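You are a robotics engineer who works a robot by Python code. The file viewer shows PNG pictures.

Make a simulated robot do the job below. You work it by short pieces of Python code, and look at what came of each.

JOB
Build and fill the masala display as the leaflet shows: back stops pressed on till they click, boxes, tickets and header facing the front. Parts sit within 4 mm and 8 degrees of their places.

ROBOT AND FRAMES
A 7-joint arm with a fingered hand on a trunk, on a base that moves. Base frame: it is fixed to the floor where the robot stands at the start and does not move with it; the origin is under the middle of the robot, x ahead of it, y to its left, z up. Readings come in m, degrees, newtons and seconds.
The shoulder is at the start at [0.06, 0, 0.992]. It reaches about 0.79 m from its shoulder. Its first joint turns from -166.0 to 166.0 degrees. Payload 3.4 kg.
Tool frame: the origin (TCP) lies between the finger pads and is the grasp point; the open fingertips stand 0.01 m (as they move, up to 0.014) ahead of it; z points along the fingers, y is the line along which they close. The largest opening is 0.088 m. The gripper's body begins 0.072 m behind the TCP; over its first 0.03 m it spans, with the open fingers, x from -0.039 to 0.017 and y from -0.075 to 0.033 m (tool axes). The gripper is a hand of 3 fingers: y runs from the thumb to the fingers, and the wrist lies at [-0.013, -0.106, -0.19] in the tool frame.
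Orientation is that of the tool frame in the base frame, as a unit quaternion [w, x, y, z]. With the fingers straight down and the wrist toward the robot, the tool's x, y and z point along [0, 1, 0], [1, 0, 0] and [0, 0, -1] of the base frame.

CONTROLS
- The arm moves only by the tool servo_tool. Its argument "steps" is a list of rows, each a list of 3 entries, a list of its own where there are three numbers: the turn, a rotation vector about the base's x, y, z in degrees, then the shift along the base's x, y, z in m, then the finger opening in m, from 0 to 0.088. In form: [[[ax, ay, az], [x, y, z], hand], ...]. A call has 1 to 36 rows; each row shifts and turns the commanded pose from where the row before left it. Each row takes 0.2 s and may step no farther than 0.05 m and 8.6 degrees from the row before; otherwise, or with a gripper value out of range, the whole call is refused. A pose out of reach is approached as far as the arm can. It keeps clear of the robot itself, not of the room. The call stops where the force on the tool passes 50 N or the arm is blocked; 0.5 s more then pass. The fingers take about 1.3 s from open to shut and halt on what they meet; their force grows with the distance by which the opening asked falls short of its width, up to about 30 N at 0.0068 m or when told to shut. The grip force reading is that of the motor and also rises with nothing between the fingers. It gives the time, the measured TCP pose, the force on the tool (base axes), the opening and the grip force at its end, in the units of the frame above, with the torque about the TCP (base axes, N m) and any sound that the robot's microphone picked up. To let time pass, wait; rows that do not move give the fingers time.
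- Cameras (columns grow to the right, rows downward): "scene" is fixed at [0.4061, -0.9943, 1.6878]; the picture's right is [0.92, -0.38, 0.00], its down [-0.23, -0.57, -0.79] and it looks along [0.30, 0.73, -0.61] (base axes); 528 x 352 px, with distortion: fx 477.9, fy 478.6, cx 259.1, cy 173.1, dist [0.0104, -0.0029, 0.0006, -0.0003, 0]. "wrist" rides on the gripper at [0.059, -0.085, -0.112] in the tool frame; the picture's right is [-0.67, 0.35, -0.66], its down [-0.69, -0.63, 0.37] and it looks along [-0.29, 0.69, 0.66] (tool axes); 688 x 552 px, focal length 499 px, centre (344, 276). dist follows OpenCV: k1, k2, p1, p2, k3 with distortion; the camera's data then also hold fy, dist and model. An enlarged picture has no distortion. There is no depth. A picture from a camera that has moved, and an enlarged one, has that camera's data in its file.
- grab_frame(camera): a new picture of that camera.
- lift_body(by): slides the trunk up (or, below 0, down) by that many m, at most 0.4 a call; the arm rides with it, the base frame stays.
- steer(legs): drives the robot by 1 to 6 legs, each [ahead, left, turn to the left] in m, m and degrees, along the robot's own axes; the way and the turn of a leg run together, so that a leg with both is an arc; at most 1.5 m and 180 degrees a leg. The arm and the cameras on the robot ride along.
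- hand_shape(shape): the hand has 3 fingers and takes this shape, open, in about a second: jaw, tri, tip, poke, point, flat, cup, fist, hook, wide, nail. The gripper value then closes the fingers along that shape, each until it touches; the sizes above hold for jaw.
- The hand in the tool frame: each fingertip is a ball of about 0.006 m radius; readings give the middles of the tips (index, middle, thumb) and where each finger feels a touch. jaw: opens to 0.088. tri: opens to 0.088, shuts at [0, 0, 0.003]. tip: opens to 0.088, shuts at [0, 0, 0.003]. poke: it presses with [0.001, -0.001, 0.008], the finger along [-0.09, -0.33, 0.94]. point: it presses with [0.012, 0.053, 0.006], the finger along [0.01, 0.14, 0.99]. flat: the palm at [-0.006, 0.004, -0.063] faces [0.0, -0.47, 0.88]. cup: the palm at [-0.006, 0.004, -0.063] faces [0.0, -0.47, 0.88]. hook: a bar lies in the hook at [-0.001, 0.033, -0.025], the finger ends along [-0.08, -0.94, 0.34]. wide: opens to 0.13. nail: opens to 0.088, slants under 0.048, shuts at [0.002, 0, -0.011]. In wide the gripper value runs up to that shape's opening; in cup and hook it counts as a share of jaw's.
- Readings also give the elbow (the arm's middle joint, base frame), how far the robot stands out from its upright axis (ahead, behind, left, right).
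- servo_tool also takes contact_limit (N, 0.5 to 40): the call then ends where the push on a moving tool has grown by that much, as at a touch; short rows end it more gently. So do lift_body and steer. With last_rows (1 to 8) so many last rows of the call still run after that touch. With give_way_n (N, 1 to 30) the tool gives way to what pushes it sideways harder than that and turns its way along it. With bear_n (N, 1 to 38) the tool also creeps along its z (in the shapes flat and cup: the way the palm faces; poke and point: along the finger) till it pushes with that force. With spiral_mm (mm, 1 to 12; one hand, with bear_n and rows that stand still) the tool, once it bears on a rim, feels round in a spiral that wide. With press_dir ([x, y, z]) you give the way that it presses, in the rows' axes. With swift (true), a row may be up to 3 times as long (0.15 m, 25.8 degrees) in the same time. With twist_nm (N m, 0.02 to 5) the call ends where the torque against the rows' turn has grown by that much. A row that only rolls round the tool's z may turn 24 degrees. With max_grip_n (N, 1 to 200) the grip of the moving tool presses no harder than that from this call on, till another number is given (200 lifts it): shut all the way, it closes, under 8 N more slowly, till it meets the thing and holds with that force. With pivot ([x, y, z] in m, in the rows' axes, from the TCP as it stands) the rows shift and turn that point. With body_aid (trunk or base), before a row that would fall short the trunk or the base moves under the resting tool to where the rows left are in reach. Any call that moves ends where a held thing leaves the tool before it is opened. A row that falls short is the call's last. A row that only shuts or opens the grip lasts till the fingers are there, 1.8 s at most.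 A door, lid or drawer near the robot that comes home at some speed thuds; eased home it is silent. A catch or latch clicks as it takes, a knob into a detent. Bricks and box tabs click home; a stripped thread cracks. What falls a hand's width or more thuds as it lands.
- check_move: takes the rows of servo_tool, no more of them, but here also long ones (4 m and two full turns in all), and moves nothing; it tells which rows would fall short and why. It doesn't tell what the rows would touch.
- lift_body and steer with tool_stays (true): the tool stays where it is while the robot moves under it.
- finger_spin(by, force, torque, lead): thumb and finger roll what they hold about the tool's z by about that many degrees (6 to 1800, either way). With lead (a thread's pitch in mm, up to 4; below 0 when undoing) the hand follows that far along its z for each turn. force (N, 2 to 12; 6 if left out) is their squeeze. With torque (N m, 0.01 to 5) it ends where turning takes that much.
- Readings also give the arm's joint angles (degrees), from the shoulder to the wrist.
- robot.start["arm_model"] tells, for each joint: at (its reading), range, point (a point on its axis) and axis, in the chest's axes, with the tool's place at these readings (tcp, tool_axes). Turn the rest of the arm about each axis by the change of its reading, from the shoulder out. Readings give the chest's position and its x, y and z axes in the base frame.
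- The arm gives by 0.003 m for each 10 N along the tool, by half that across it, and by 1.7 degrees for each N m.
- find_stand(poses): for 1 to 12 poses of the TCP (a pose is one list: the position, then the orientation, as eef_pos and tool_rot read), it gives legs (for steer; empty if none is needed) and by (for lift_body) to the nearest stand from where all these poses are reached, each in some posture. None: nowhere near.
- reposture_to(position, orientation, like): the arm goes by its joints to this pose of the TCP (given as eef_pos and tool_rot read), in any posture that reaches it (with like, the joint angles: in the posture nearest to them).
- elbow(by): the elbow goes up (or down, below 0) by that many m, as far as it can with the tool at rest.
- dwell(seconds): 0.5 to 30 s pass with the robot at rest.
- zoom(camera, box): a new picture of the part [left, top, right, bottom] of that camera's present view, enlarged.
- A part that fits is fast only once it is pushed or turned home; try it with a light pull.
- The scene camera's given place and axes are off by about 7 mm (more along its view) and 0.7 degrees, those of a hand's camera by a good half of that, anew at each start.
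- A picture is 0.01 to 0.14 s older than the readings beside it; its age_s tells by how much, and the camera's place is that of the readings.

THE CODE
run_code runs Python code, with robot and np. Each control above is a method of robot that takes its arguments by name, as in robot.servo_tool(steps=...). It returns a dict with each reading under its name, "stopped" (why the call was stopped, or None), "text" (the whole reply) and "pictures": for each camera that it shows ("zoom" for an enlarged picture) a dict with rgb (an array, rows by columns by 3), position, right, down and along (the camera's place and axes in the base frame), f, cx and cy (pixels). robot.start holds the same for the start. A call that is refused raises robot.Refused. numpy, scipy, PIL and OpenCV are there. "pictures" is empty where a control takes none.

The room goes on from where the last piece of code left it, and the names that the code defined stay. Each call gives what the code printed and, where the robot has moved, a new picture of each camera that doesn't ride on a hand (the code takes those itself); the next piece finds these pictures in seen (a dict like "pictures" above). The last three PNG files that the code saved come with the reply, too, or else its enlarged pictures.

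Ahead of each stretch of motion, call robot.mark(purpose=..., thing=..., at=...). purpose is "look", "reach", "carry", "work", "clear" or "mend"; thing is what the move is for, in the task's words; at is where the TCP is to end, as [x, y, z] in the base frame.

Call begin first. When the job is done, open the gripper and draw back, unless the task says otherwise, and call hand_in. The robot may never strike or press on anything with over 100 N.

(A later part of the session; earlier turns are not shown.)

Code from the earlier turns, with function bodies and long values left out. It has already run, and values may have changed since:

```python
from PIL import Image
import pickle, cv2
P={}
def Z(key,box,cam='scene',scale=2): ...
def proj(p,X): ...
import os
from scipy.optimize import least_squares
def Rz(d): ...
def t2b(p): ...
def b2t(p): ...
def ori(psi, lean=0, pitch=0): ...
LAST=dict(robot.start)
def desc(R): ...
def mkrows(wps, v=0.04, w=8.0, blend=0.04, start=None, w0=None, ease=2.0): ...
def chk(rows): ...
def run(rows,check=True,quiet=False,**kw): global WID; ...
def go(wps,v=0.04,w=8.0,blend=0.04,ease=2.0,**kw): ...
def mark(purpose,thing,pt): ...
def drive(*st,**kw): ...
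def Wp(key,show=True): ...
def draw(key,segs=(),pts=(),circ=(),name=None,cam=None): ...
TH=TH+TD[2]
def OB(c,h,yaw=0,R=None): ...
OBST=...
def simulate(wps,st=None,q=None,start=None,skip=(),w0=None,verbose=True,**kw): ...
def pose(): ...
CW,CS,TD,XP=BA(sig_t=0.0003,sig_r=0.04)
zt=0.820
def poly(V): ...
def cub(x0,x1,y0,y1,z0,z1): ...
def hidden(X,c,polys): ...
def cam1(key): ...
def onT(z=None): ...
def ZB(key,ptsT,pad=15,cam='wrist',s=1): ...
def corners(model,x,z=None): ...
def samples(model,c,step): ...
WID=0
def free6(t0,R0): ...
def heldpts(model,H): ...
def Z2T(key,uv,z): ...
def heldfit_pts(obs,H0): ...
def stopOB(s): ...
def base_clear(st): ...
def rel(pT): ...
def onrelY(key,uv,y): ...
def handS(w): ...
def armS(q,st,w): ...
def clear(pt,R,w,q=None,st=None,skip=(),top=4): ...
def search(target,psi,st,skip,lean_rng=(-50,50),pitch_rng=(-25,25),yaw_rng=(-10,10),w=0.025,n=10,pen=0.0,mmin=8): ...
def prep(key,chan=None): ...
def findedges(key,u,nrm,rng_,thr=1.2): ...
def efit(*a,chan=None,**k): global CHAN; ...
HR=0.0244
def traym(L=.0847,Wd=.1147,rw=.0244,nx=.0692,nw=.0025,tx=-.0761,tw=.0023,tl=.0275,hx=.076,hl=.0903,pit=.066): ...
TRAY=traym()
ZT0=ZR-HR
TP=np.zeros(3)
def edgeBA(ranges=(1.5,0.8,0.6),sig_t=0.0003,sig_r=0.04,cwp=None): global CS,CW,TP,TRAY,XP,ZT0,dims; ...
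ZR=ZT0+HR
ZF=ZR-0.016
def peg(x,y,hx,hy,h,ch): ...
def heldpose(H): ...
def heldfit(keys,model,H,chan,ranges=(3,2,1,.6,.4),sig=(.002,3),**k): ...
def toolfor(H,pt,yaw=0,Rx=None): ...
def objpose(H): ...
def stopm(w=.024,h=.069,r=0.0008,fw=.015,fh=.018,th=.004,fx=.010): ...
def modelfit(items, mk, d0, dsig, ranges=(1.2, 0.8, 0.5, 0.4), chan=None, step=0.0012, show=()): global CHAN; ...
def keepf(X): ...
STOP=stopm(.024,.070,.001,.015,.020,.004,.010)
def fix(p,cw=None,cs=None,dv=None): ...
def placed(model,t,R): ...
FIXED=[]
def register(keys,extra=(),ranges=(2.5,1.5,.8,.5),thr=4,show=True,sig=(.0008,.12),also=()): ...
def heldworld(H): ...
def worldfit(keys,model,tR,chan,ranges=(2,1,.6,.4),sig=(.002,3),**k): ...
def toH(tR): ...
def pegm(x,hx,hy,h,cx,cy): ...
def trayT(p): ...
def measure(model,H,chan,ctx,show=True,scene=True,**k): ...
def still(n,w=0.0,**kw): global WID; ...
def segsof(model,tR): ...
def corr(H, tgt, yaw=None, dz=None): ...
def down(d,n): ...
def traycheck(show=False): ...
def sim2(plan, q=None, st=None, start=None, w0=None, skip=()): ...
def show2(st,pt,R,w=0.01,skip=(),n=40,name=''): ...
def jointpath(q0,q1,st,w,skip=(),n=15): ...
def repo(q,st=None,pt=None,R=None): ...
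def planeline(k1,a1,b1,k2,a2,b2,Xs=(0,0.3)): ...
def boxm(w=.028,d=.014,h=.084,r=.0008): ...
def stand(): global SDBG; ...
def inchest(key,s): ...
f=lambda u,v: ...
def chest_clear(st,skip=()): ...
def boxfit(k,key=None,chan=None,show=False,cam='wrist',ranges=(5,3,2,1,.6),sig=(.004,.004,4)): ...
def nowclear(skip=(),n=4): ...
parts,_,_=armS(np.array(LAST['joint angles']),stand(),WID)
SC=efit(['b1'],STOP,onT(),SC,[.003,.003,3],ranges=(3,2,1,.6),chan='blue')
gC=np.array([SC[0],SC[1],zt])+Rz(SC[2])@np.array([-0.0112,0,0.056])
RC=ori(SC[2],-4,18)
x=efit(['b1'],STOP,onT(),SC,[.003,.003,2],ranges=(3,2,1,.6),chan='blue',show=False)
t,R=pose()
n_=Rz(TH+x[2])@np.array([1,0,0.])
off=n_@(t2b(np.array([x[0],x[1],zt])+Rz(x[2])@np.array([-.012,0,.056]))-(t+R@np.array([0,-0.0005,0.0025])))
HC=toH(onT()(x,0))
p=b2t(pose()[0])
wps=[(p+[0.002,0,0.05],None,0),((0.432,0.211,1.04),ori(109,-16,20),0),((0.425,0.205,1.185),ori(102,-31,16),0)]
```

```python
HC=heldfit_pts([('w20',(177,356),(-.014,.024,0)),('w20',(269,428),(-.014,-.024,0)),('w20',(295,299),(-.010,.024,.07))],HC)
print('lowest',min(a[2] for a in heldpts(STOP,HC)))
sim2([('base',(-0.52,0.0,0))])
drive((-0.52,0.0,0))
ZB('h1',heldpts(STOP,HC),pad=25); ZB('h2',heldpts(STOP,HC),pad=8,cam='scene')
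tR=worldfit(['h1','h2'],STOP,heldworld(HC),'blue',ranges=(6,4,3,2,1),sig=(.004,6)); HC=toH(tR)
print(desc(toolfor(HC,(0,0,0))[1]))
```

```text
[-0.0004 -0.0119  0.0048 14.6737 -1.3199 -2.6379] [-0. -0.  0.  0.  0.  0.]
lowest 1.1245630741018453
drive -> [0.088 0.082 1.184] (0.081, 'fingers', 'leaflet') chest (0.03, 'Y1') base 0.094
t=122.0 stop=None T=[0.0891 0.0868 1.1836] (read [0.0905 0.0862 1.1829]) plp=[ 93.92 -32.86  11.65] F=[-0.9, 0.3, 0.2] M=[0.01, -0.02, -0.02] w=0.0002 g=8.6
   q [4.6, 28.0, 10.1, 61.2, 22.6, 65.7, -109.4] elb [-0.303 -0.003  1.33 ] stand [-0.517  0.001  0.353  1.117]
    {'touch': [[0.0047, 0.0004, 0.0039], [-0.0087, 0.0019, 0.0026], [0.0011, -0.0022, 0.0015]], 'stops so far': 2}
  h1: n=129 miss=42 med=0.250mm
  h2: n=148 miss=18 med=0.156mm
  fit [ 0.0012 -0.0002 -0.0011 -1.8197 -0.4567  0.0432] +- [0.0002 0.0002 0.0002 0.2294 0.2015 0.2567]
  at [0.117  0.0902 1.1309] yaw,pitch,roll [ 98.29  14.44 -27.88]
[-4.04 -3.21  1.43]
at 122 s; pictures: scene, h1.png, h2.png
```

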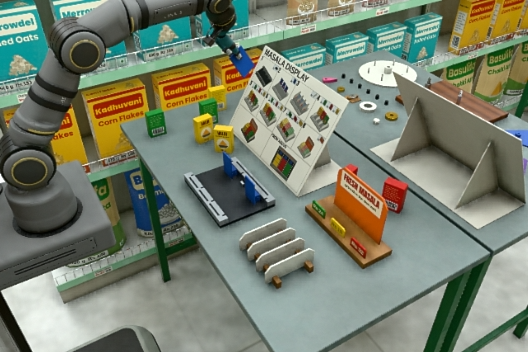

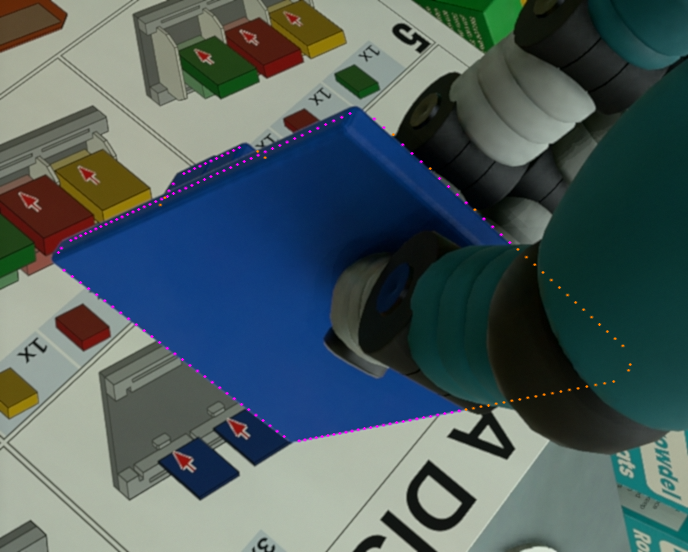

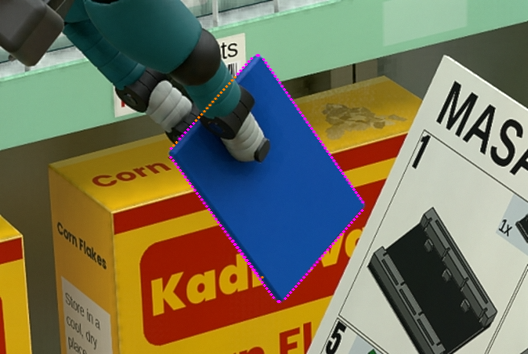

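```python
tR=worldfit(['h1'],STOP,heldworld(HC),'blue',ranges=(2,1.5,1),sig=(.002,2),show=False); HC=toH(tR)
tgt=trayT((0.046,0,ZF+0.019))
pt,R=toolfor(HC,tgt,TP[2]); print(desc(R))
wps=[(pt+[0,0,0.075],R,0),(pt,R,0)]
simulate(wps,skip=['tray','table'])
go(wps,v=0.03,w=7.5)
ctx=[(0.06,0.06,ZR),(0.085,0.06,ZR),(0.085,-0.06,ZR),(0.06,-0.06,ZR),(-0.06,0.0,ZR)]
HC=measure(STOP,HC,'blue',ctx,ranges=(5,4,3,2,1)); print(tgt)
```

```text
h1: n=128 miss=43 med=0.055mm
  fit [-0.0009 -0.0006  0.0006  0.39   -0.1072 -0.1742] +- [0.0006 0.0004 0.0007 0.2386 0.201  0.3946]
  at [0.116  0.0897 1.1315] yaw,pitch,roll [ 98.06  14.1  -28.1 ]
[-3.66 -3.05  1.64]
18 rows; q [-13.  33. -15. 109.  21.   4. -14.] margin 38 elb [-0.29  0.03  1.32] [(0.025, 'fingers', 'stopR'), (0.03, 'fingers', 'stopL'), (0.035, 'thumb', 'stopL'), (0.035, 'thumb', 'stopR'), (0.063, 'palm', 'stopR'), (0.069, 'palm', 'stopL')]
t=126.3 stop=None T=[0.033  0.001  0.9067] (read [0.0345 0.001  0.9075]) plp=[-3.41 -3.12  1.56] F=[0.0, 0.1, 0.0] M=[0.01, -0.03, 0.0] w=0.0001 g=9.1
   q [-12.3, 32.8, -14.1, 108.8, 19.5, 4.3, -13.5] elb [-0.292  0.033  1.316] stand [-0.517  0.001  0.35   1.117]
    {'touch': [[0.0067, 0.0019, 0.0043], [-0.0099, 0.0023, 0.0029], [0.002, -0.0022, 0.0035]], 'stops so far': 2}
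  reg h4: n=161 med=0.037mm  reg h1: n=67 med=0.166mm dv [2.064  0.1577 2.0568] [-0.0164 -0.      0.023 ]
  h1: n=133 miss=36 med=0.125mm
  h2: n=132 miss=62 med=0.149mm
  fit [-0.0017 -0.0002  0.      0.9918  2.9004 -1.0857] +- [0.0001 0.0002 0.0002 0.2468 0.1461 0.2102]
  at [0.0432 0.0011 0.8492] yaw,pitch,roll [-0.78  2.64  1.34]
[0.0459 0.0005 0.8501]
at 126 s; pictures: scene, h4.png, h1.png, h2.png
```

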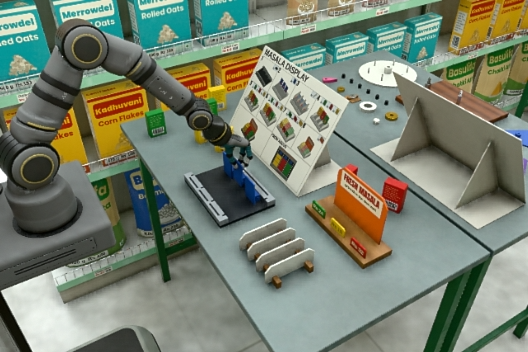

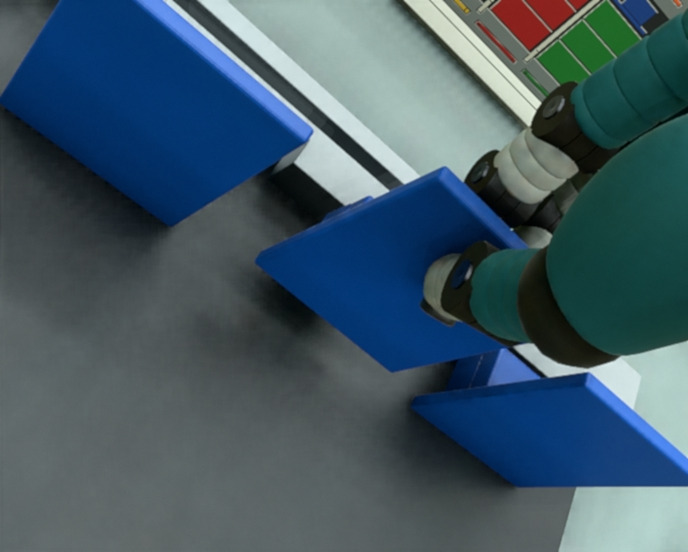

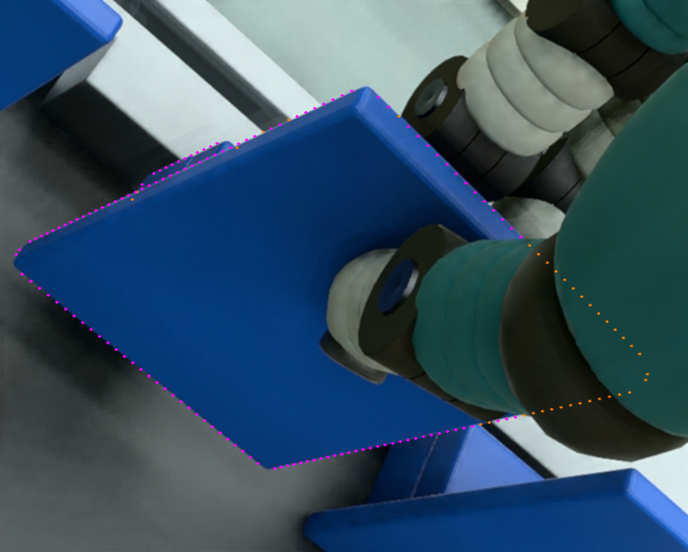

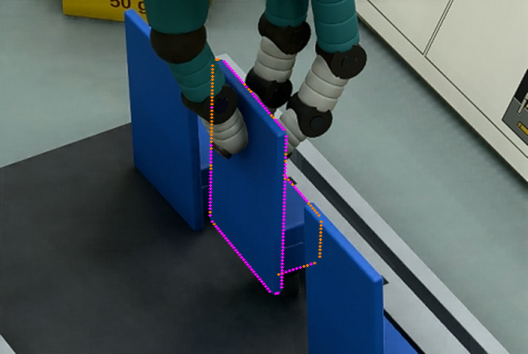

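```python
def register(keys,extra=(),ranges=(3,2,1,.6),thr=4,show=True,sig=(.0008,.12),also=(),use_fixed=True):
    tt,Rt=onT(ZT0)(TP,0); allm=list(FIXED)+list(extra)
    def occs(t0,R0,skip=None):
        o=[]
        for i,(m,t,R) in enumerate(allm):
            if i!=skip: o+=placed(m,R0.T@(t-t0),R0.T@R)
        return o
    rails=dict(polys=[cub(-.085,-.06,-.115,.115,0,HR),cub(.06,.085,-.115,.115,0,HR)])
    refs=[(dict(TRAY,occ=occs(tt,Rt)),tt,Rt)]
    if use_fixed: refs+=[(dict(m,occ=occs(t,R,i)+placed(rails,R.T@(tt-t),R.T@Rt)),t,R) for i,(m,t,R) in enumerate(FIXED) if m.get('ref',True)]
    dv=np.zeros(6); sg=np.array([sig[0]]*3+[sig[1]]*3); S={}
    for k in keys:
        c=fix(P[k],dv=dv); XD=[(X@R.T+t,D@R.T) for m,t,R in refs for X,D in [samples(m,R.T@(c['position']-t),0.0015)]]
        S[k]=(np.vstack([a[0] for a in XD]),np.vstack([a[1] for a in XD]))
    for rg in ranges:
        data=[]
        for k in keys:
            c=fix(P[k],dv=dv);c['s']=1; Xw,D=S[k]
            u=proj(c,Xw); H_,W_=P[k]['rgb'].shape[:2]; v=(u[:,0]>0)&(u[:,0]<W_)&(u[:,1]>0)&(u[:,1]<H_)&((Xw-c['position'])@c['along']>0.02)
            if v.sum()<3: continue
            Xw,D,u=Xw[v],D[v],u[v]; d=proj(c,Xw+1e-4*D)-u; d/=np.linalg.norm(d,axis=1)[:,None]; n=np.c_[-d[:,1],d[:,0]]
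            ppm=c['f']/np.mean((Xw-c['position'])@c['along'])*1e-3; o,ok,g=findedges(k,u,n,max(rg*ppm,1.5),thr)
            data.append((k,Xw[ok],(u+o[:,None]*n)[ok],n[ok],ppm))
        def res(x):
            r=[]
            for k,X,m,n,ppm in data:
                c=fix(P[k],dv=x);c['s']=1; r.append(((proj(c,X)-m)*n).sum(1)/max(0.5*rg*ppm,0.5))
            return np.r_[np.concatenate(r),x/sg]
        dv=least_squares(res,dv,x_scale=sg,loss='cauchy').x
    for k in list(keys)+list(also): P[k]['dv']=dv
    for k,X,m,n,ppm in data:
        c=cam1(k);u=proj(c,X); print(f'  reg {k}: n={len(X)} med={np.median(np.abs(((u-m)*n).sum(1)))/ppm:.3f}mm',end='')
        if show:
            im=P[k]['rgb'].copy()
            for a in u: cv2.circle(im,(int(a[0]*16),int(a[1]*16)),14,(255,0,255),-1,cv2.LINE_AA,4)
            Image.fromarray(im).save(k+'.png')
    print(' dv',dv[:3]*1000,dv[3:]); return dv
def withocc(model,tR):
    o=[]
    for m,t,R in FIXED: o+=placed(m,tR[1].T@(t-tR[0]),tR[1].T@R)
    tt,Rt=onT(ZT0)(TP,0)
    o+=[dict(p_,eq=p_['eq']+np.array([0,0,0,0.0015])) for p_ in placed(dict(polys=[cub(-.085,-.06,-.115,.115,0,HR),cub(.06,.085,-.115,.115,0,HR)]),tR[1].T@(tt-tR[0]),tR[1].T@Rt)]
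    return dict(model,occ=o)
def measure(model,H,chan,ctx,show=True,scene=True,**k):
    pts=heldpts(model,H)
    ZB('h1',pts); ZB('h4',pts+list(ctx),pad=20)
    if scene: ZB('h2',pts,pad=8,cam='scene')
    register(['h4','h1'],extra=[(model,*heldworld(H))],show=show,sig=(.0008,.05))
    tR=worldfit(['h1','h2'] if scene else ['h1'],withocc(model,heldworld(H)),heldworld(H),chan,show=show,**k); return toH(tR)
HC=measure(STOP,HC,'blue',ctx,ranges=(2,1.5,1),show=False)
tgt=trayT((0.0458,0,ZF+0.0155))
pt,R=toolfor(HC,tgt,TP[2])
go([(pt,R,0)],v=0.003,w=1,ease=1)
HC=measure(STOP,HC,'blue',ctx,ranges=(3,2,1)); print(tgt)
```

```text
reg h4: n=406 med=0.072mm  reg h1: n=144 med=0.116mm dv [1.8795 0.5422 1.4379] [0.1138 0.0265 0.0937]
  h1: n=133 miss=36 med=0.109mm
  h2: n=126 miss=44 med=0.116mm
  fit [-0.0001  0.0001 -0.0001  0.0292  0.0424 -0.0914] +- [0.0001 0.0001 0.0002 0.2457 0.1246 0.1861]
  at [0.0432 0.0012 0.8491] yaw,pitch,roll [-0.87  2.68  1.38]
t=127.6 stop=None T=[0.0345 0.0008 0.9041] (read [0.0346 0.0028 0.9033]) plp=[-2.82 -4.13 -1.13] F=[-0.3, 1.5, -1.0] M=[-0.02, 0.0, -0.01] w=0.0001 g=8.8
   q [-12.4, 32.8, -13.3, 110.9, 19.2, -0.6, -13.9] elb [-0.291  0.028  1.32 ] stand [-0.516  0.001  0.35   1.117]
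    {'touch': [[0.0052, 0.0009, 0.0041], [-0.0094, 0.0021, 0.0022], [0.001, -0.0021, 0.0031]], 'stops so far': 2}
  reg h4: n=365 med=0.099mm  reg h1: n=145 med=0.120mm dv [-0.4327  0.5668  0.7563] [ 0.0826 -0.0159  0.0769]
  h1: n=135 miss=34 med=0.104mm
  h2: n=124 miss=42 med=0.106mm
  fit [-0.0019  0.0016 -0.0014  0.1715  0.4478 -0.0356] +- [0.0001 0.0001 0.0002 0.2145 0.1179 0.1835]
  at [0.0457 0.0018 0.8456] yaw,pitch,roll [-0.34  0.45  0.48]
[0.0457 0.0005 0.8466]
at 128 s; pictures: scene, h4.png, h1.png, h2.png
```

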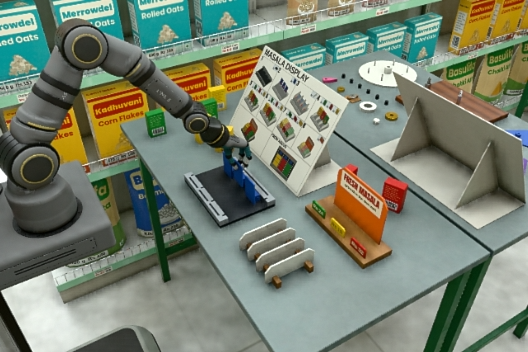

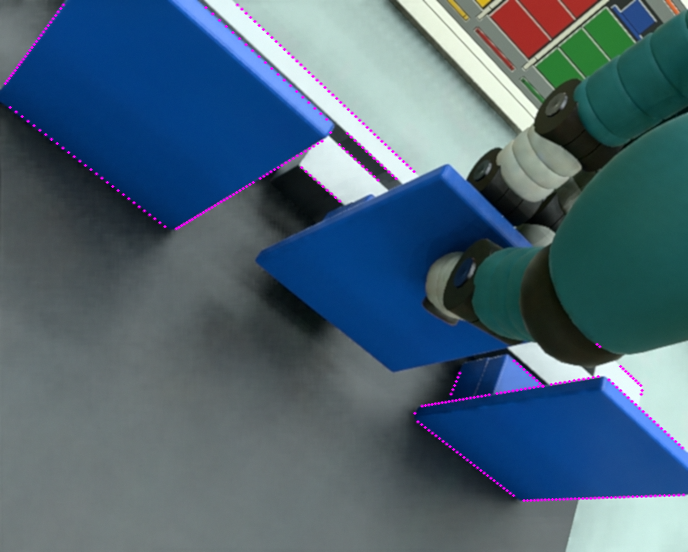

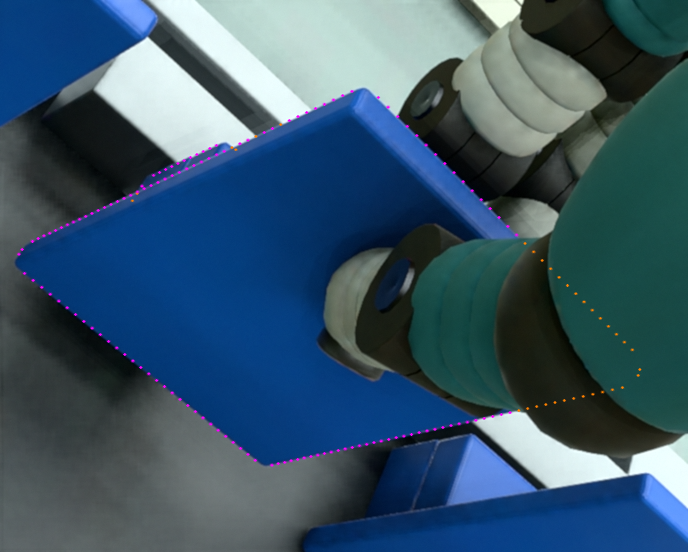

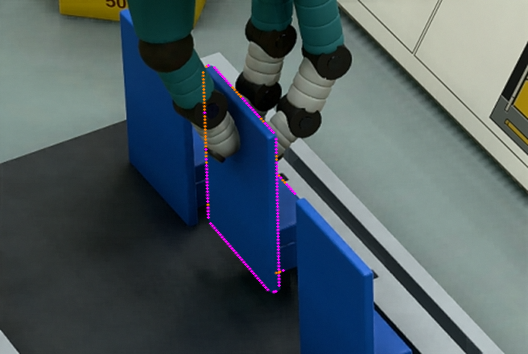

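```python
c_=corr(HC,tgt,dz=-0.0005); c_=[[0,0,0],(Rz(TH)@np.array([0.0001,-0.0013,-0.0005])).tolist(),0]
mark('work','back stop',b2t(pose()[0])-[0,0,0.0145])
run([c_,[[0,0,0],[0,0,0],0]]+down(0.017,9),contact_limit=4)
HC=measure(STOP,HC,'blue',ctx,ranges=(3,2,1.5,1),show=False); print(tgt,ZF)
```

```text
t=130.6 stop=stopped in row 11: the force on the tool changed by as much as was asked; the commanded pose now lies on the row's line, as far along as the tool got T=[0.0337 0.0004 0.889 ] (read [0.0336 0.0011 0.8893]) plp=[-2.78 -4.02 -0.96] F=[1.9, 1.8, -0.4] M=[0.03, 0.04, -0.01] w=0.0001 g=8.8
   q [-10.0, 34.9, -10.8, 110.7, 18.7, -2.9, -13.9] elb [-0.279  0.028  1.312] stand [-0.517  0.001  0.35   1.117]
    {'touch': [[0.0058, 0.0022, 0.0036], [-0.0099, 0.0023, 0.0031], [0.0009, -0.0028, 0.0036]], 'heard': 'snap', 'stops so far': 2, 'stopped in row 11': "the force on the tool changed by as much as was asked; the commanded pose now lies on the row's line, as far along as the tool got"}
  reg h4: n=302 med=0.113mm  reg h1: n=121 med=0.099mm dv [0.1269 0.883  0.9542] [0.1817 0.0916 0.1088]
  h1: n=134 miss=35 med=0.118mm
  h2: n=130 miss=34 med=0.123mm
  fit [ 0.0011 -0.0008  0.0009 -0.3254 -0.7645 -0.2609] +- [0.0001 0.0002 0.0002 0.2291 0.1215 0.1905]
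  at [0.0457 0.0006 0.8313] yaw,pitch,roll [-0.56 -0.09  0.17]
[0.0457 0.0005 0.8466] 0.8311040102192272
at 131 s; pictures: scene, h1.png, h4.png, h2.png
```

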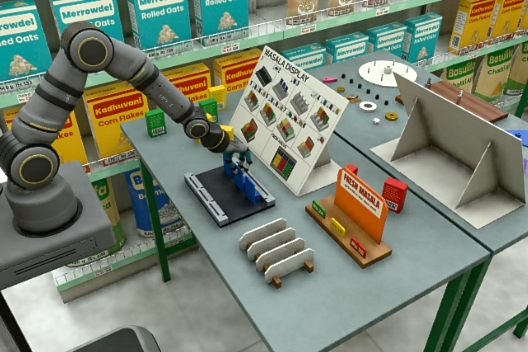

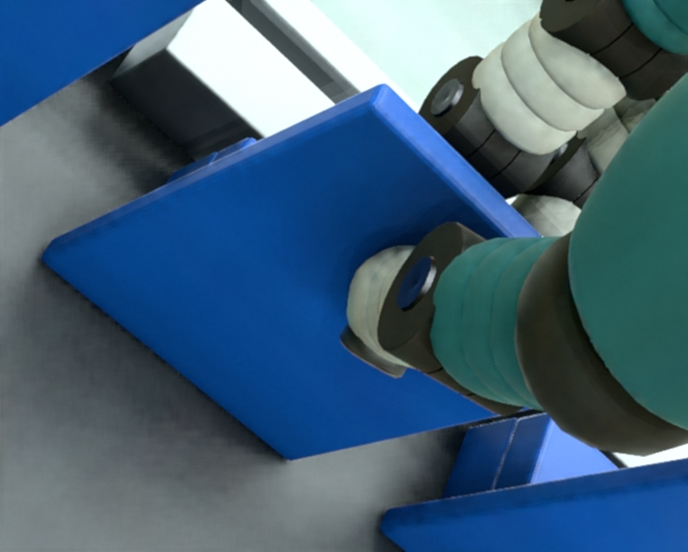

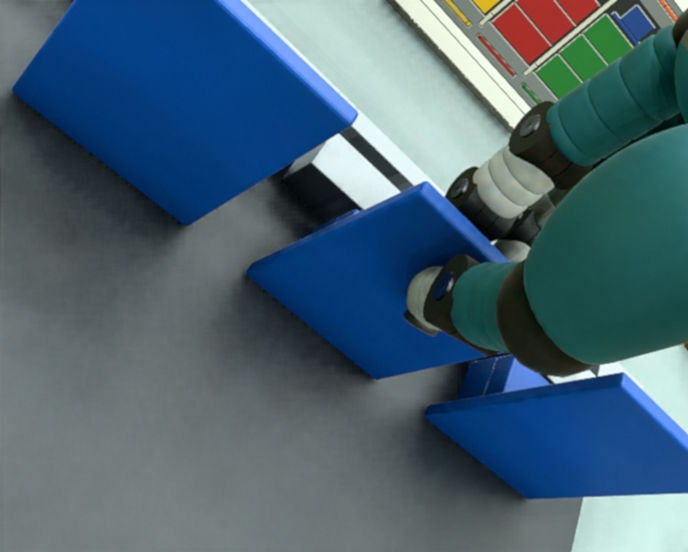

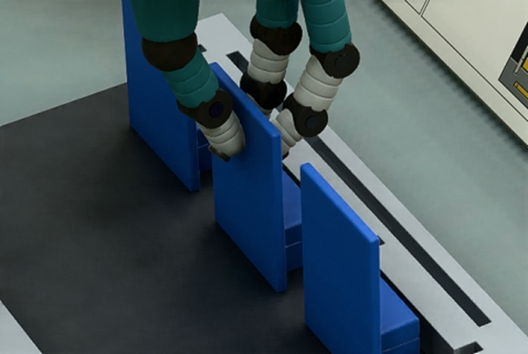

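```python
run(down(-0.004,4),contact_limit=3,check=False)
FIXED.append((STOP,t2b(trayT((0.046,0,ZF))),Rz(TH+TP[2])))
OBST['stopM']=OB([0.034,0.0005,ZF+.035],[.002,.024,.035])
def plate(L,h,cx,cz,th=0.002,r=0.0005):
    pr=[(-L+r,r),(L-r,r),(L-r,h-cz-r*.4),(L-cx-r*.4,h-r),(-L+cx+r*.4,h-r),(-L+r,h-cz-r*.4)]
    p=poly([(x,y,z) for x,z in pr for y in (-th+r,th-r)]); p['r']=r; return p
def divm(L=.068,h=.05,cx=.015,cz=.0125,th=.002):
    return dict(polys=[plate(L,h,cx,cz,th)],keep=lambda X:(X[:,2]>0.022)|(np.abs(X[:,0])>0.058))
print({k:b2t(XP[k]) for k in ('d1f','d1b','d4f','d4b')})
Z('dv1',[228,205,328,295],scale=1)
DX=[(-0.0072,-0.2115-0.04*i,0.3) for i in range(4)]
for k in ('wb','w2b'): P[k]['dv']=P['wa' if k=='wb' else 'w2a']['dv']
def divocc(i):
    return [poly(pl['V']+[DX[j][0]-DX[i][0],DX[j][1]-DX[i][1],0]) for j in range(4) if j!=i for pl in divm()['polys']]
its=[(['sb','wb','w2b'],onT(zt+0.004),np.r_[DX[i],0],[.002,.002,1,.002]) for i in (3,)]
xs,d=modelfit(its,divm,[.068,.05,.015,.0125,.002],[.001,.002,.002,.002,.0002],ranges=(3,2,1.2,.8,.5))
print(xs); DIV=divm(*d)
efit(['sb','wb','w2b'],DIV,onT(zt+0.004),xs[0],[.002,.002,1,.002],ranges=(1,.6));
```

```text
t=131.9 stop=stopped in row 4: the force on the tool changed by as much as was asked; the commanded pose now lies on the row's line, as far along as the tool got T=[0.0338 0.0003 0.8895] (read [0.0337 0.001  0.8897]) plp=[-2.79 -4.04 -0.95] F=[0.1, 0.8, -2.9] M=[0.05, 0.01, 0.03] w=0.0001 g=8.7
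   q [-10.1, 34.8, -10.9, 110.8, 18.7, -2.8, -13.9] elb [-0.279  0.028  1.312] stand [-0.517  0.001  0.35   1.117]
    {'touch': [[0.0059, 0.0019, 0.0038], [-0.0098, 0.0029, 0.0022], [0.0009, -0.0023, 0.0029]], 'stops so far': 2, 'stopped in row 4': "the force on the tool changed by as much as was asked; the commanded pose now lies on the row's line, as far along as the tool got"}
{'d1f': array([-0.0631, -0.2121,  0.874 ]), 'd1b': array([ 0.0428, -0.2116,  0.8737]), 'd4f': array([-0.0637, -0.3319,  0.8745]), 'd4b': array([ 0.0424, -0.3317,  0.8743])}
sizes [67.66 49.6  14.74 14.52  2.26]
[array([-0.0105, -0.3297,  0.0622,  0.0003])]
  sb: n=239 miss=41 med=0.185mm
  wb: n=228 miss=37 med=0.030mm
  w2b: n=248 miss=32 med=0.060mm
  fit [-0.0105 -0.3297  0.058   0.0003] +- [0.0001 0.     0.0371 0.    ]
at 132 s; pictures: scene, sb.png, wb.png, w2b.png
```

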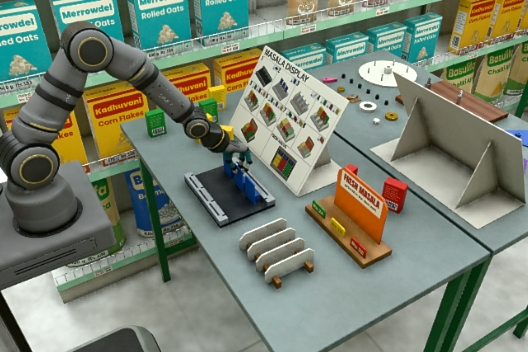

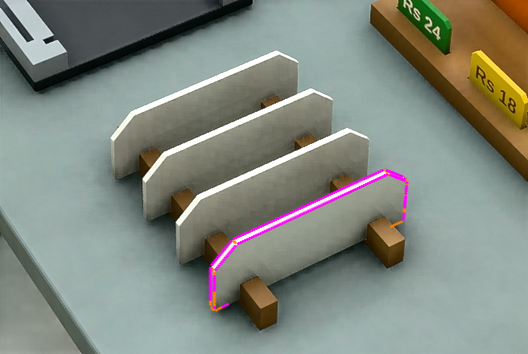

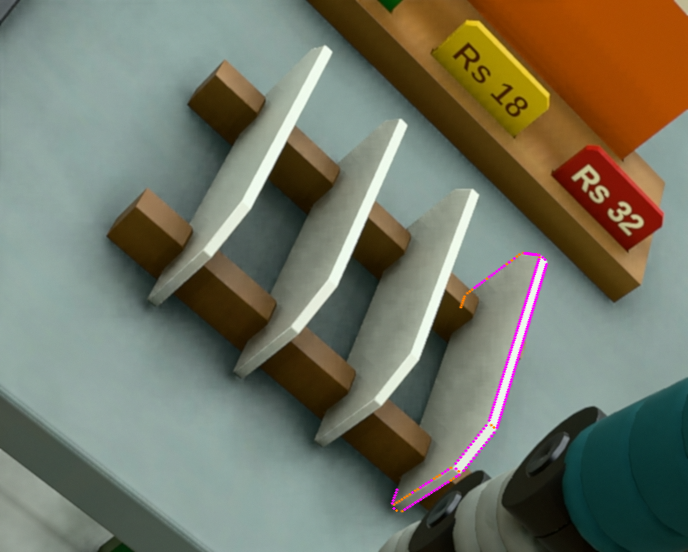

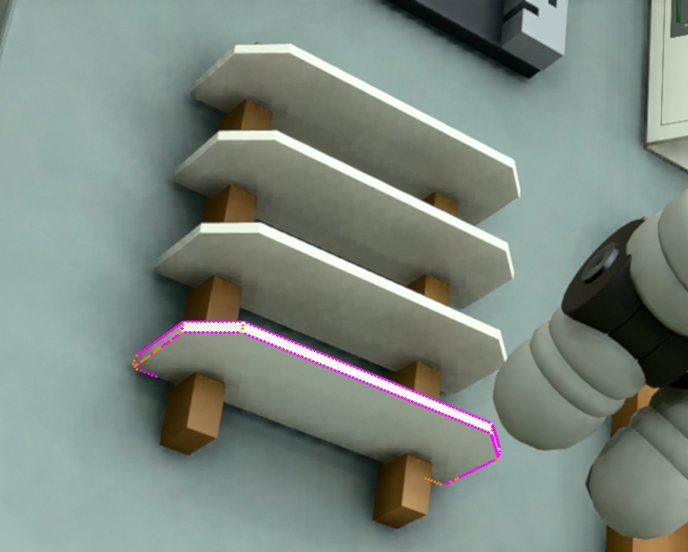

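```python
DIV=divm(.068,.05,.015,.015,.002); DIVH=dict(polys=DIV['polys']); ZD=0.8241
DX=[np.array([-0.0105,-0.2097-0.04*i,0.05]) for i in range(4)]; inrack=[0,1,2,3]
OBST.pop('rack')
for i in range(4): OBST[f'd{i}']=OB([DX[i][0],DX[i][1],ZD+.025],[.068,.002,.025])
OBST['rackbars']=OB([-0.0105,-0.27,zt+.01],[.055,.09,.01])
def gdiv(i): return np.array([DX[i][0]+0.001,DX[i][1]+0.0005,ZD+0.05-0.012])
p0=b2t(pose()[0]); RDv=ori(-90,0,-4)
wps=[(p0+[0,0,0.05],None,0.024),((0.0,-0.12,0.95),ori(-60,0,-4),0.02),(gdiv(0)+[0,0,0.06],RDv,0.018),(gdiv(0)+[0,0,0.035],RDv,0.018)]
q_,c_=simulate(wps,skip=['stopM'],w0=0.02); simulate([(gdiv(0),RDv,0.016)],q=q_,start=c_,skip=['d0'])
mark('clear','back stop',p0+[0,0,0.05])
rows=[[[0,0,0],[0,0,0],0.02]]+mkrows(wps,w0=0.02,blend=0.03)
print(chk(rows)[1][:200])
```

```text
15 rows; q [-35.  76. -72.  93.  40.  43.  58.] margin 33 elb [-0.23  0.12  1.17] [(0.015, 'thumb', 'd0'), (0.017, 'fingers', 'd0'), (0.024, 'fingers', 'd1'), (0.027, 'fingers', 'stopR'), (0.033, 'fingers', 'stopL'), (0.037, 'thumb', 'stopL')]
3 rows; q [-34.  80. -69.  91.  42.  40.  60.] margin 38 elb [-0.23  0.12  1.15] [(0.01, 'fingers', 'd1'), (0.01, 'thumb', 'rackbars'), (0.012, 'fingers', 'rackbars'), (0.03, 'thumb', 'table'), (0.032, 'fingers', 'table'), (0.04, 'thumb', 'd1')]
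every row is in reach
fingertips at the last pose, as now bent (base frame): [[0.73, -0.213, 0.894], [0.714, -0.216, 0.895], [0.723, -0.203, 0.894]]
at 132 s; pictures: scene
```

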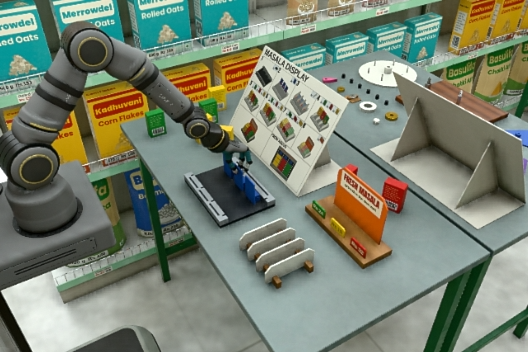

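```python
run(rows[:5]); mark('reach','divider',gdiv(0)); run(rows[5:])
Wp('w21')
def divfit(i,show=True):
    ZB('b1',[np.array([DX[i][0],DX[i][1],ZD])+v for v in DIV['polys'][0]['V']],pad=15)
    x=efit(['b1'],DIV,onT(ZD),np.r_[DX[i],0],[.002,.002,.5,.0007],ranges=(3,2,1,.6),show=show); return x
x=divfit(0)
```

```text
t=134.5 stop=None T=[ 0.0256 -0.0314  0.943 ] (read [ 0.026  -0.0303  0.9433]) plp=[-17.    -3.46  -2.51] F=[0.2, 0.9, 0.0] M=[0.05, 0.03, -0.01] w=0.0223 g=0.1
   q [-33.7, 30.8, -38.9, 113.5, 23.5, 5.3, -1.3] elb [-0.314  0.068  1.326] stand [-0.517  0.001  0.35   1.117]
    {'stops so far': 2}
t=137.2 stop=None T=[-0.01   -0.2085  0.8952] (read [-0.0107 -0.2074  0.8954]) plp=[-89.81  -0.2   -4.  ] F=[-0.5, -0.7, -1.1] M=[0.01, 0.03, 0.0] w=0.0179 g=0.1
   q [-35.0, 74.7, -70.2, 92.8, 37.8, 42.0, 59.5] elb [-0.228  0.121  1.175] stand [-0.517  0.002  0.35   1.117]
    {'stops so far': 2}
  b1: n=195 miss=61 med=0.104mm
  fit [-0.0085 -0.2081  0.1413 -0.0001] +- [0.0001 0.0001 0.0712 0.0001]
at 137 s; pictures: scene, w21.png, b1.png
```

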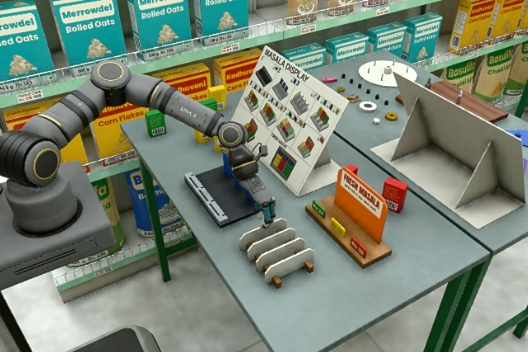

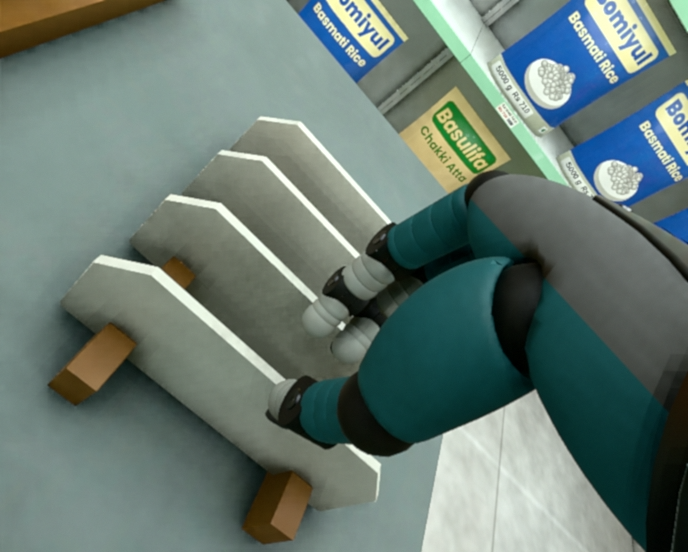

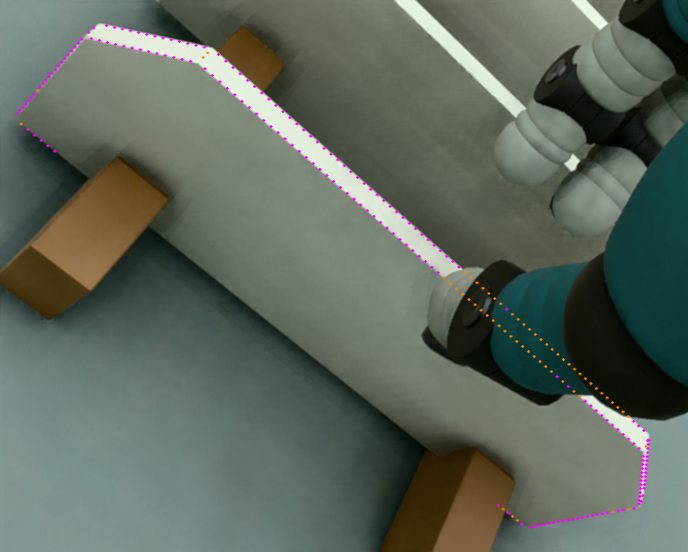

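```python
dCW=np.array([0.0008,0.0003,0.0012,0,0,0]); CW=CW+dCW
for k,p_ in P.items():
    if 'tcp' in p_: p_['dv']=p_.get('dv',np.zeros(6))-(dCW if 'dv' in p_ else 0)
def pickdiv(i,x):
    g=np.array([x[0]+0.001,x[1]+0.0003,ZD+x[3]+0.05-0.012]); R=ori(-90+x[2],0,-4)
    mark('reach','divider',g)
    rows=mkrows([(g,R,0.016)],v=0.015,ease=1)+[[[0,0,0],[0,0,0],0.012],[[0,0,0],[0,0,0],0.0]]
    run(rows,max_grip_n=9); print(LAST['fingertips'])
    ZB('b1',[np.array([x[0],x[1],ZD])+v for v in DIV['polys'][0]['V']],pad=15)
    tR=worldfit(['b1'],DIV,onT(ZD)(x,0),None,ranges=(3,2,1),show=False); os.remove('b1.png')
    OBST.pop(f'd{i}'); return toH(tR)
x=divfit(0,False)
HD=pickdiv(0,x); print(HD)
def carrydiv(H,Y,hov=0.008):
    p=b2t(pose()[0]); tgt=trayT((0,Y,ZR+hov)); pt,R=toolfor(H,tgt,TP[2])
    mark('carry','divider',pt-[0,0,hov+0.016])
    top=0.965 if Y>-0.09 else 0.93
    wps=[(p+[0,0,0.03],None,0),(np.r_[p[:2],top],None,0),(np.r_[pt[:2],top],R,0),(pt,R,0)]
    simulate(wps,skip=['tray','table','rackbars'])
    return wps
wps=carrydiv(HD,-0.099)
go([wps[0]],v=0.012,ease=1); print(LAST['contact_force'])
go(wps[1:],v=0.03,blend=0.025)
def dctx(Y): return [(s*0.085,Y+d,ZR) for s in (-1,1) for d in (-0.018,0.03)]
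HD=measure(DIVH,HD,None,dctx(-0.099),ranges=(5,4,3,2,1))
```

```text
b1: n=205 miss=51 med=0.112mm
  fit [-0.0096 -0.209   0.1417 -0.0003] +- [0.0001 0.0001 0.073  0.0001]
t=139.7 stop=None T=[-0.0079 -0.2095  0.8641] (read [-0.0088 -0.2088  0.864 ]) plp=[-89.84   0.31  -4.28] F=[0.7, -0.1, -0.3] M=[-0.01, 0.0, -0.01] w=0.0003 g=9.0
   q [-34.1, 78.7, -68.4, 91.4, 40.4, 40.1, 60.7] elb [-0.226  0.121  1.153] stand [-0.517  0.001  0.35   1.114]
    {'mean force': [-0.06, -0.03, 0.11], 'touch': [[0.0045, 0.0017, 0.0027], [-0.0093, 0.0021, 0.0028], [0.0002, -0.0016, 0.003]], 'stops so far': 2}
[[0.0043, 0.006, 0.0031], [-0.0099, 0.0064, 0.003], [0.0, -0.0063, 0.0022]]
  b1: n=185 miss=56 med=0.140mm
  fit [ 0.0005 -0.0001  0.0002  1.5079 -0.1581 -0.1068] +- [0.0001 0.0003 0.0004 0.3624 0.3751 0.278 ]
  at [-0.0091 -0.2092  0.8239] yaw,pitch,roll [ 0.03 -0.39  1.47]
(array([-0.0014, -0.0033,  0.0401]), array([[ 1.    ,  0.0026, -0.0016],
       [ 0.0027, -0.995 ,  0.1001],
       [-0.0013, -0.1001, -0.995 ]]))
7 rows; q [-51.  79. -74.  92.  37.  53.  72.] margin 39 elb [-0.27  0.18  1.15] [(0.021, 'fingers', 'd1'), (0.022, 'fingers', 'stopR'), (0.023, 'thumb', 'stopR'), (0.037, 'thumb', 'd1'), (0.051, 'thumb', 'stopM'), (0.055, 'palm', 'stopR')]
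t=141.1 stop=None T=[-0.0061 -0.2097  0.8934] (read [-0.0073 -0.2101  0.8926]) plp=[-89.84   0.15  -4.26] F=[-0.5, 0.3, 0.0] M=[-0.02, -0.01, 0.02] w=0.0001 g=9.3
   q [-35.0, 75.4, -70.8, 92.2, 38.5, 42.3, 59.3] elb [-0.23   0.122  1.167] stand [-0.517  0.001  0.35   1.114]
    {'touch': [[0.0043, 0.0017, 0.0033], [-0.0092, 0.0018, 0.0023], [0.0002, -0.0025, 0.0029]], 'stops so far': 2}
[-0.5, 0.3, 0.0]
t=143.1 stop=None T=[ 0.0005 -0.0991  0.8971] (read [ 0.001  -0.0971  0.897 ]) plp=[-89.92  -0.29  -5.78] F=[0.4, 0.1, -0.7] M=[0.01, -0.01, -0.01] w=0.0001 g=9.2
   q [-51.1, 78.8, -73.8, 92.2, 36.8, 52.9, 72.1] elb [-0.269  0.182  1.155] stand [-0.517  0.001  0.353  1.115]
    {'touch': [[0.0044, 0.0022, 0.0038], [-0.0086, 0.0011, 0.0024], [0.0002, -0.0023, 0.0029]], 'stops so far': 2}
  reg h4: n=324 med=0.083mm  reg h1: n=159 med=0.074mm dv [-0.5684  1.6121 -0.1131] [ 0.1766 -0.1193 -0.0029]
  h1: n=254 miss=54 med=0.131mm
  h2: n=295 miss=63 med=0.129mm
  fit [-0.0008  0.0005 -0.0013 -0.138   0.5181 -1.1352] +- [0.0001 0.0001 0.0001 0.1197 0.0846 0.0664]
  at [-0.0017 -0.0991  0.8557] yaw,pitch,roll [-1.23  0.73 -0.1 ]
at 143 s; pictures: scene, h4.png, h1.png, h2.png
```

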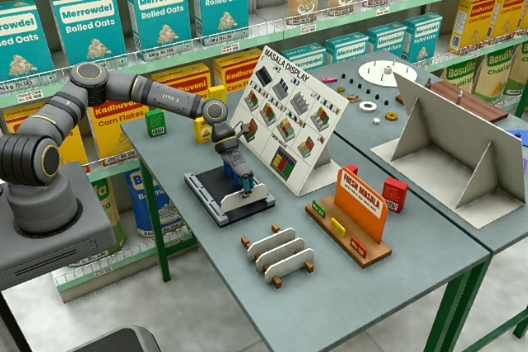

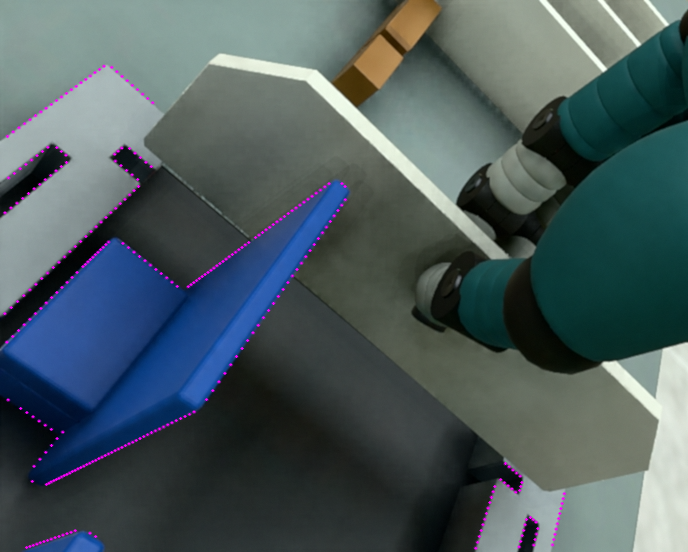

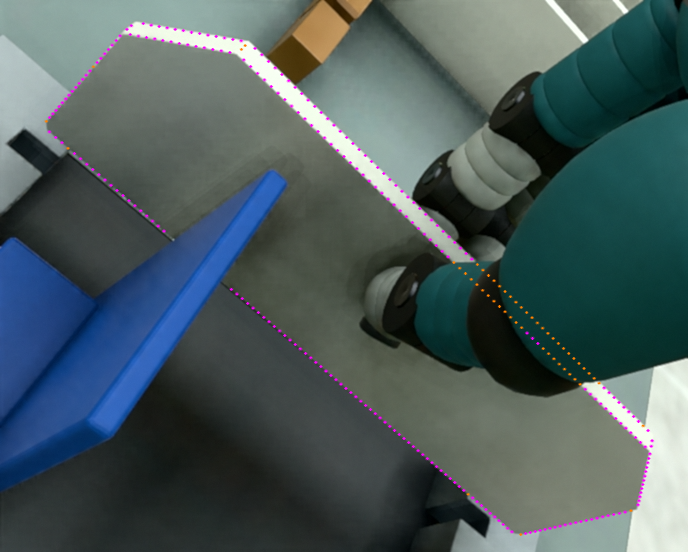

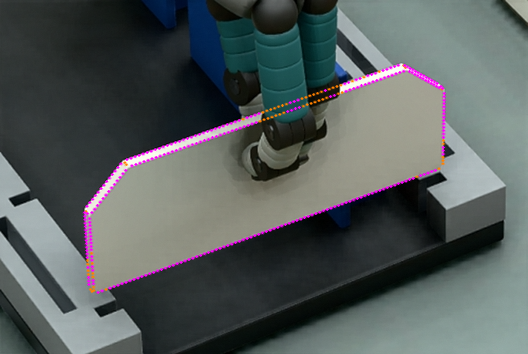

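```python
def settle(model,H,chan,tgt,ctx,yaw=None,show=False,**k):
    pt,R=toolfor(H,tgt,TP[2] if yaw is None else yaw)
    go([(pt,R,0)],v=0.004,w=1.5,ease=1,quiet=True)
    H=measure(model,H,chan,ctx,ranges=(2.5,1.5,1),show=show,**k); o,e=objpose(H); print('  err mm',((o-tgt)*1000).round(2),'q',LAST['joint angles'],'F',LAST['contact_force']); return H
tgt=trayT((0,-0.099,ZR+0.0025))
HD=settle(DIVH,HD,None,tgt,dctx(-0.099),show=True)
```

```text
reg h4: n=324 med=0.097mm  reg h1: n=154 med=0.070mm dv [-0.3915  0.4522  0.4156] [ 0.0163 -0.0297 -0.0141]
  h1: n=251 miss=54 med=0.125mm
  h2: n=294 miss=64 med=0.124mm
  fit [ 0.0018 -0.0011  0.0007 -0.8713 -1.9483  0.1302] +- [0.0001 0.0001 0.0001 0.1162 0.0807 0.0619]
  at [ 0.0007 -0.0991  0.8499] yaw,pitch,roll [ 0.   -1.79 -1.19]
  err mm [ 0.76 -0.52  0.28] q [-51.5, 79.0, -73.1, 93.2, 37.4, 50.8, 71.9] F [0.9, -1.1, -0.7]
at 144 s; pictures: scene, h4.png, h1.png, h2.png
```

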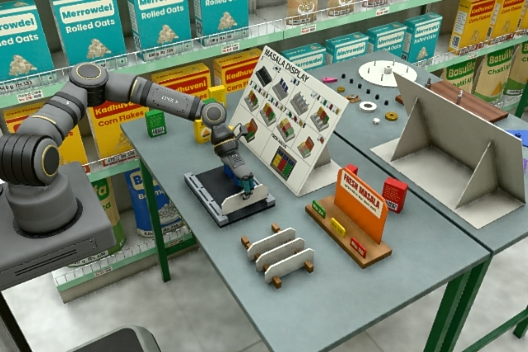

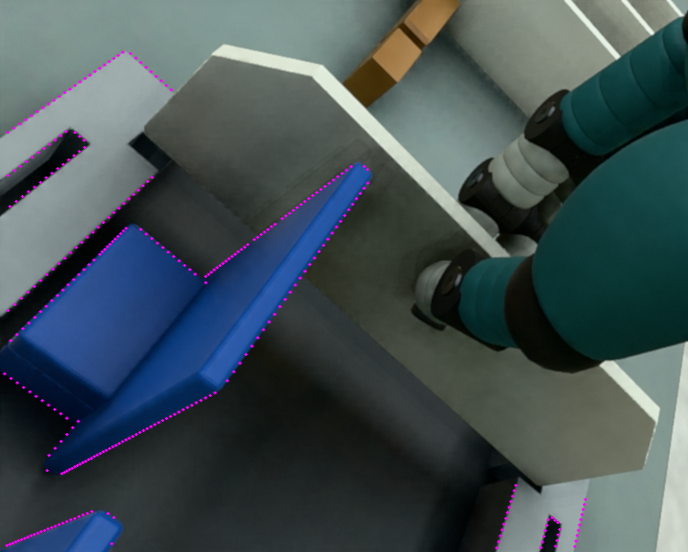

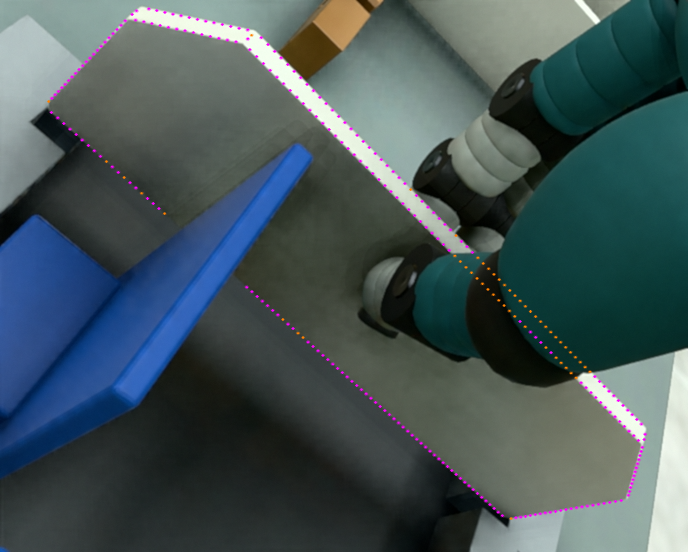

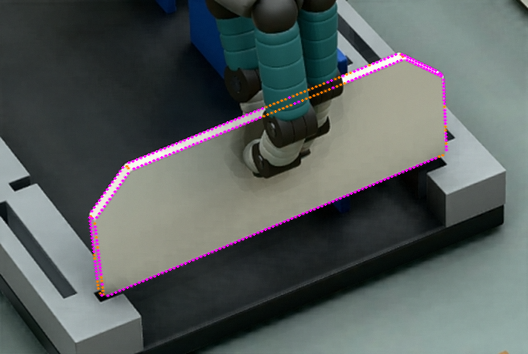

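```python
c_=corr(HD,tgt,dz=0); c_=[(0.7*np.array(c_[0])).tolist(),(0.7*np.array(c_[1])).tolist(),0]; print(np.round(c_[0],2),np.round(c_[1],4))
mark('work','divider',b2t(pose()[0])-[0,0,0.0185])
run([c_,[[0,0,0],[0,0,0],0]]+down(0.005,4)+down(0.016,6),contact_limit=2.5)
HD=measure(DIVH,HD,None,dctx(-0.099),ranges=(4,3,2,1)); print(ZF)
```

```text
[0.63 1.36 0.03] [ 0.0004 -0.0002 -0.    ]
t=146.2 stop=stopped in row 8: the force on the tool changed by as much as was asked; the commanded pose now lies on the row's line, as far along as the tool got T=[ 0.0012 -0.097   0.8841] (read [ 0.0022 -0.0974  0.8842]) plp=[-88.79  -0.77  -4.94] F=[-1.2, -0.5, 1.0] M=[0.01, -0.01, -0.02] w=0.0008 g=9.1
   q [-50.1, 79.2, -72.2, 91.6, 37.2, 51.7, 71.6] elb [-0.266  0.18   1.154] stand [-0.517  0.002  0.35   1.115]
    {'touch': [[0.0045, 0.0028, 0.0017], [-0.0088, 0.0022, 0.0026], [0.0006, -0.0022, 0.0034]], 'stops so far': 2, 'stopped in row 8': "the force on the tool changed by as much as was asked; the commanded pose now lies on the row's line, as far along as the tool got"}
  reg h4: n=341 med=0.104mm  reg h1: n=165 med=0.081mm dv [-0.2981 -0.123   0.3722] [ 0.0444 -0.0081 -0.0326]
  h1: n=223 miss=57 med=0.122mm
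  h2: n=272 miss=68 med=0.125mm
  fit [ 0.0006 -0.0006  0.0006 -0.2702 -0.7731  0.4668] +- [0.0001 0.0001 0.0001 0.1207 0.088  0.0647]
  at [ 0.0007 -0.0986  0.8439] yaw,pitch,roll [ 0.47 -1.29 -0.82]
0.8311040102192272
at 146 s; pictures: scene, h4.png, h1.png, h2.png
```

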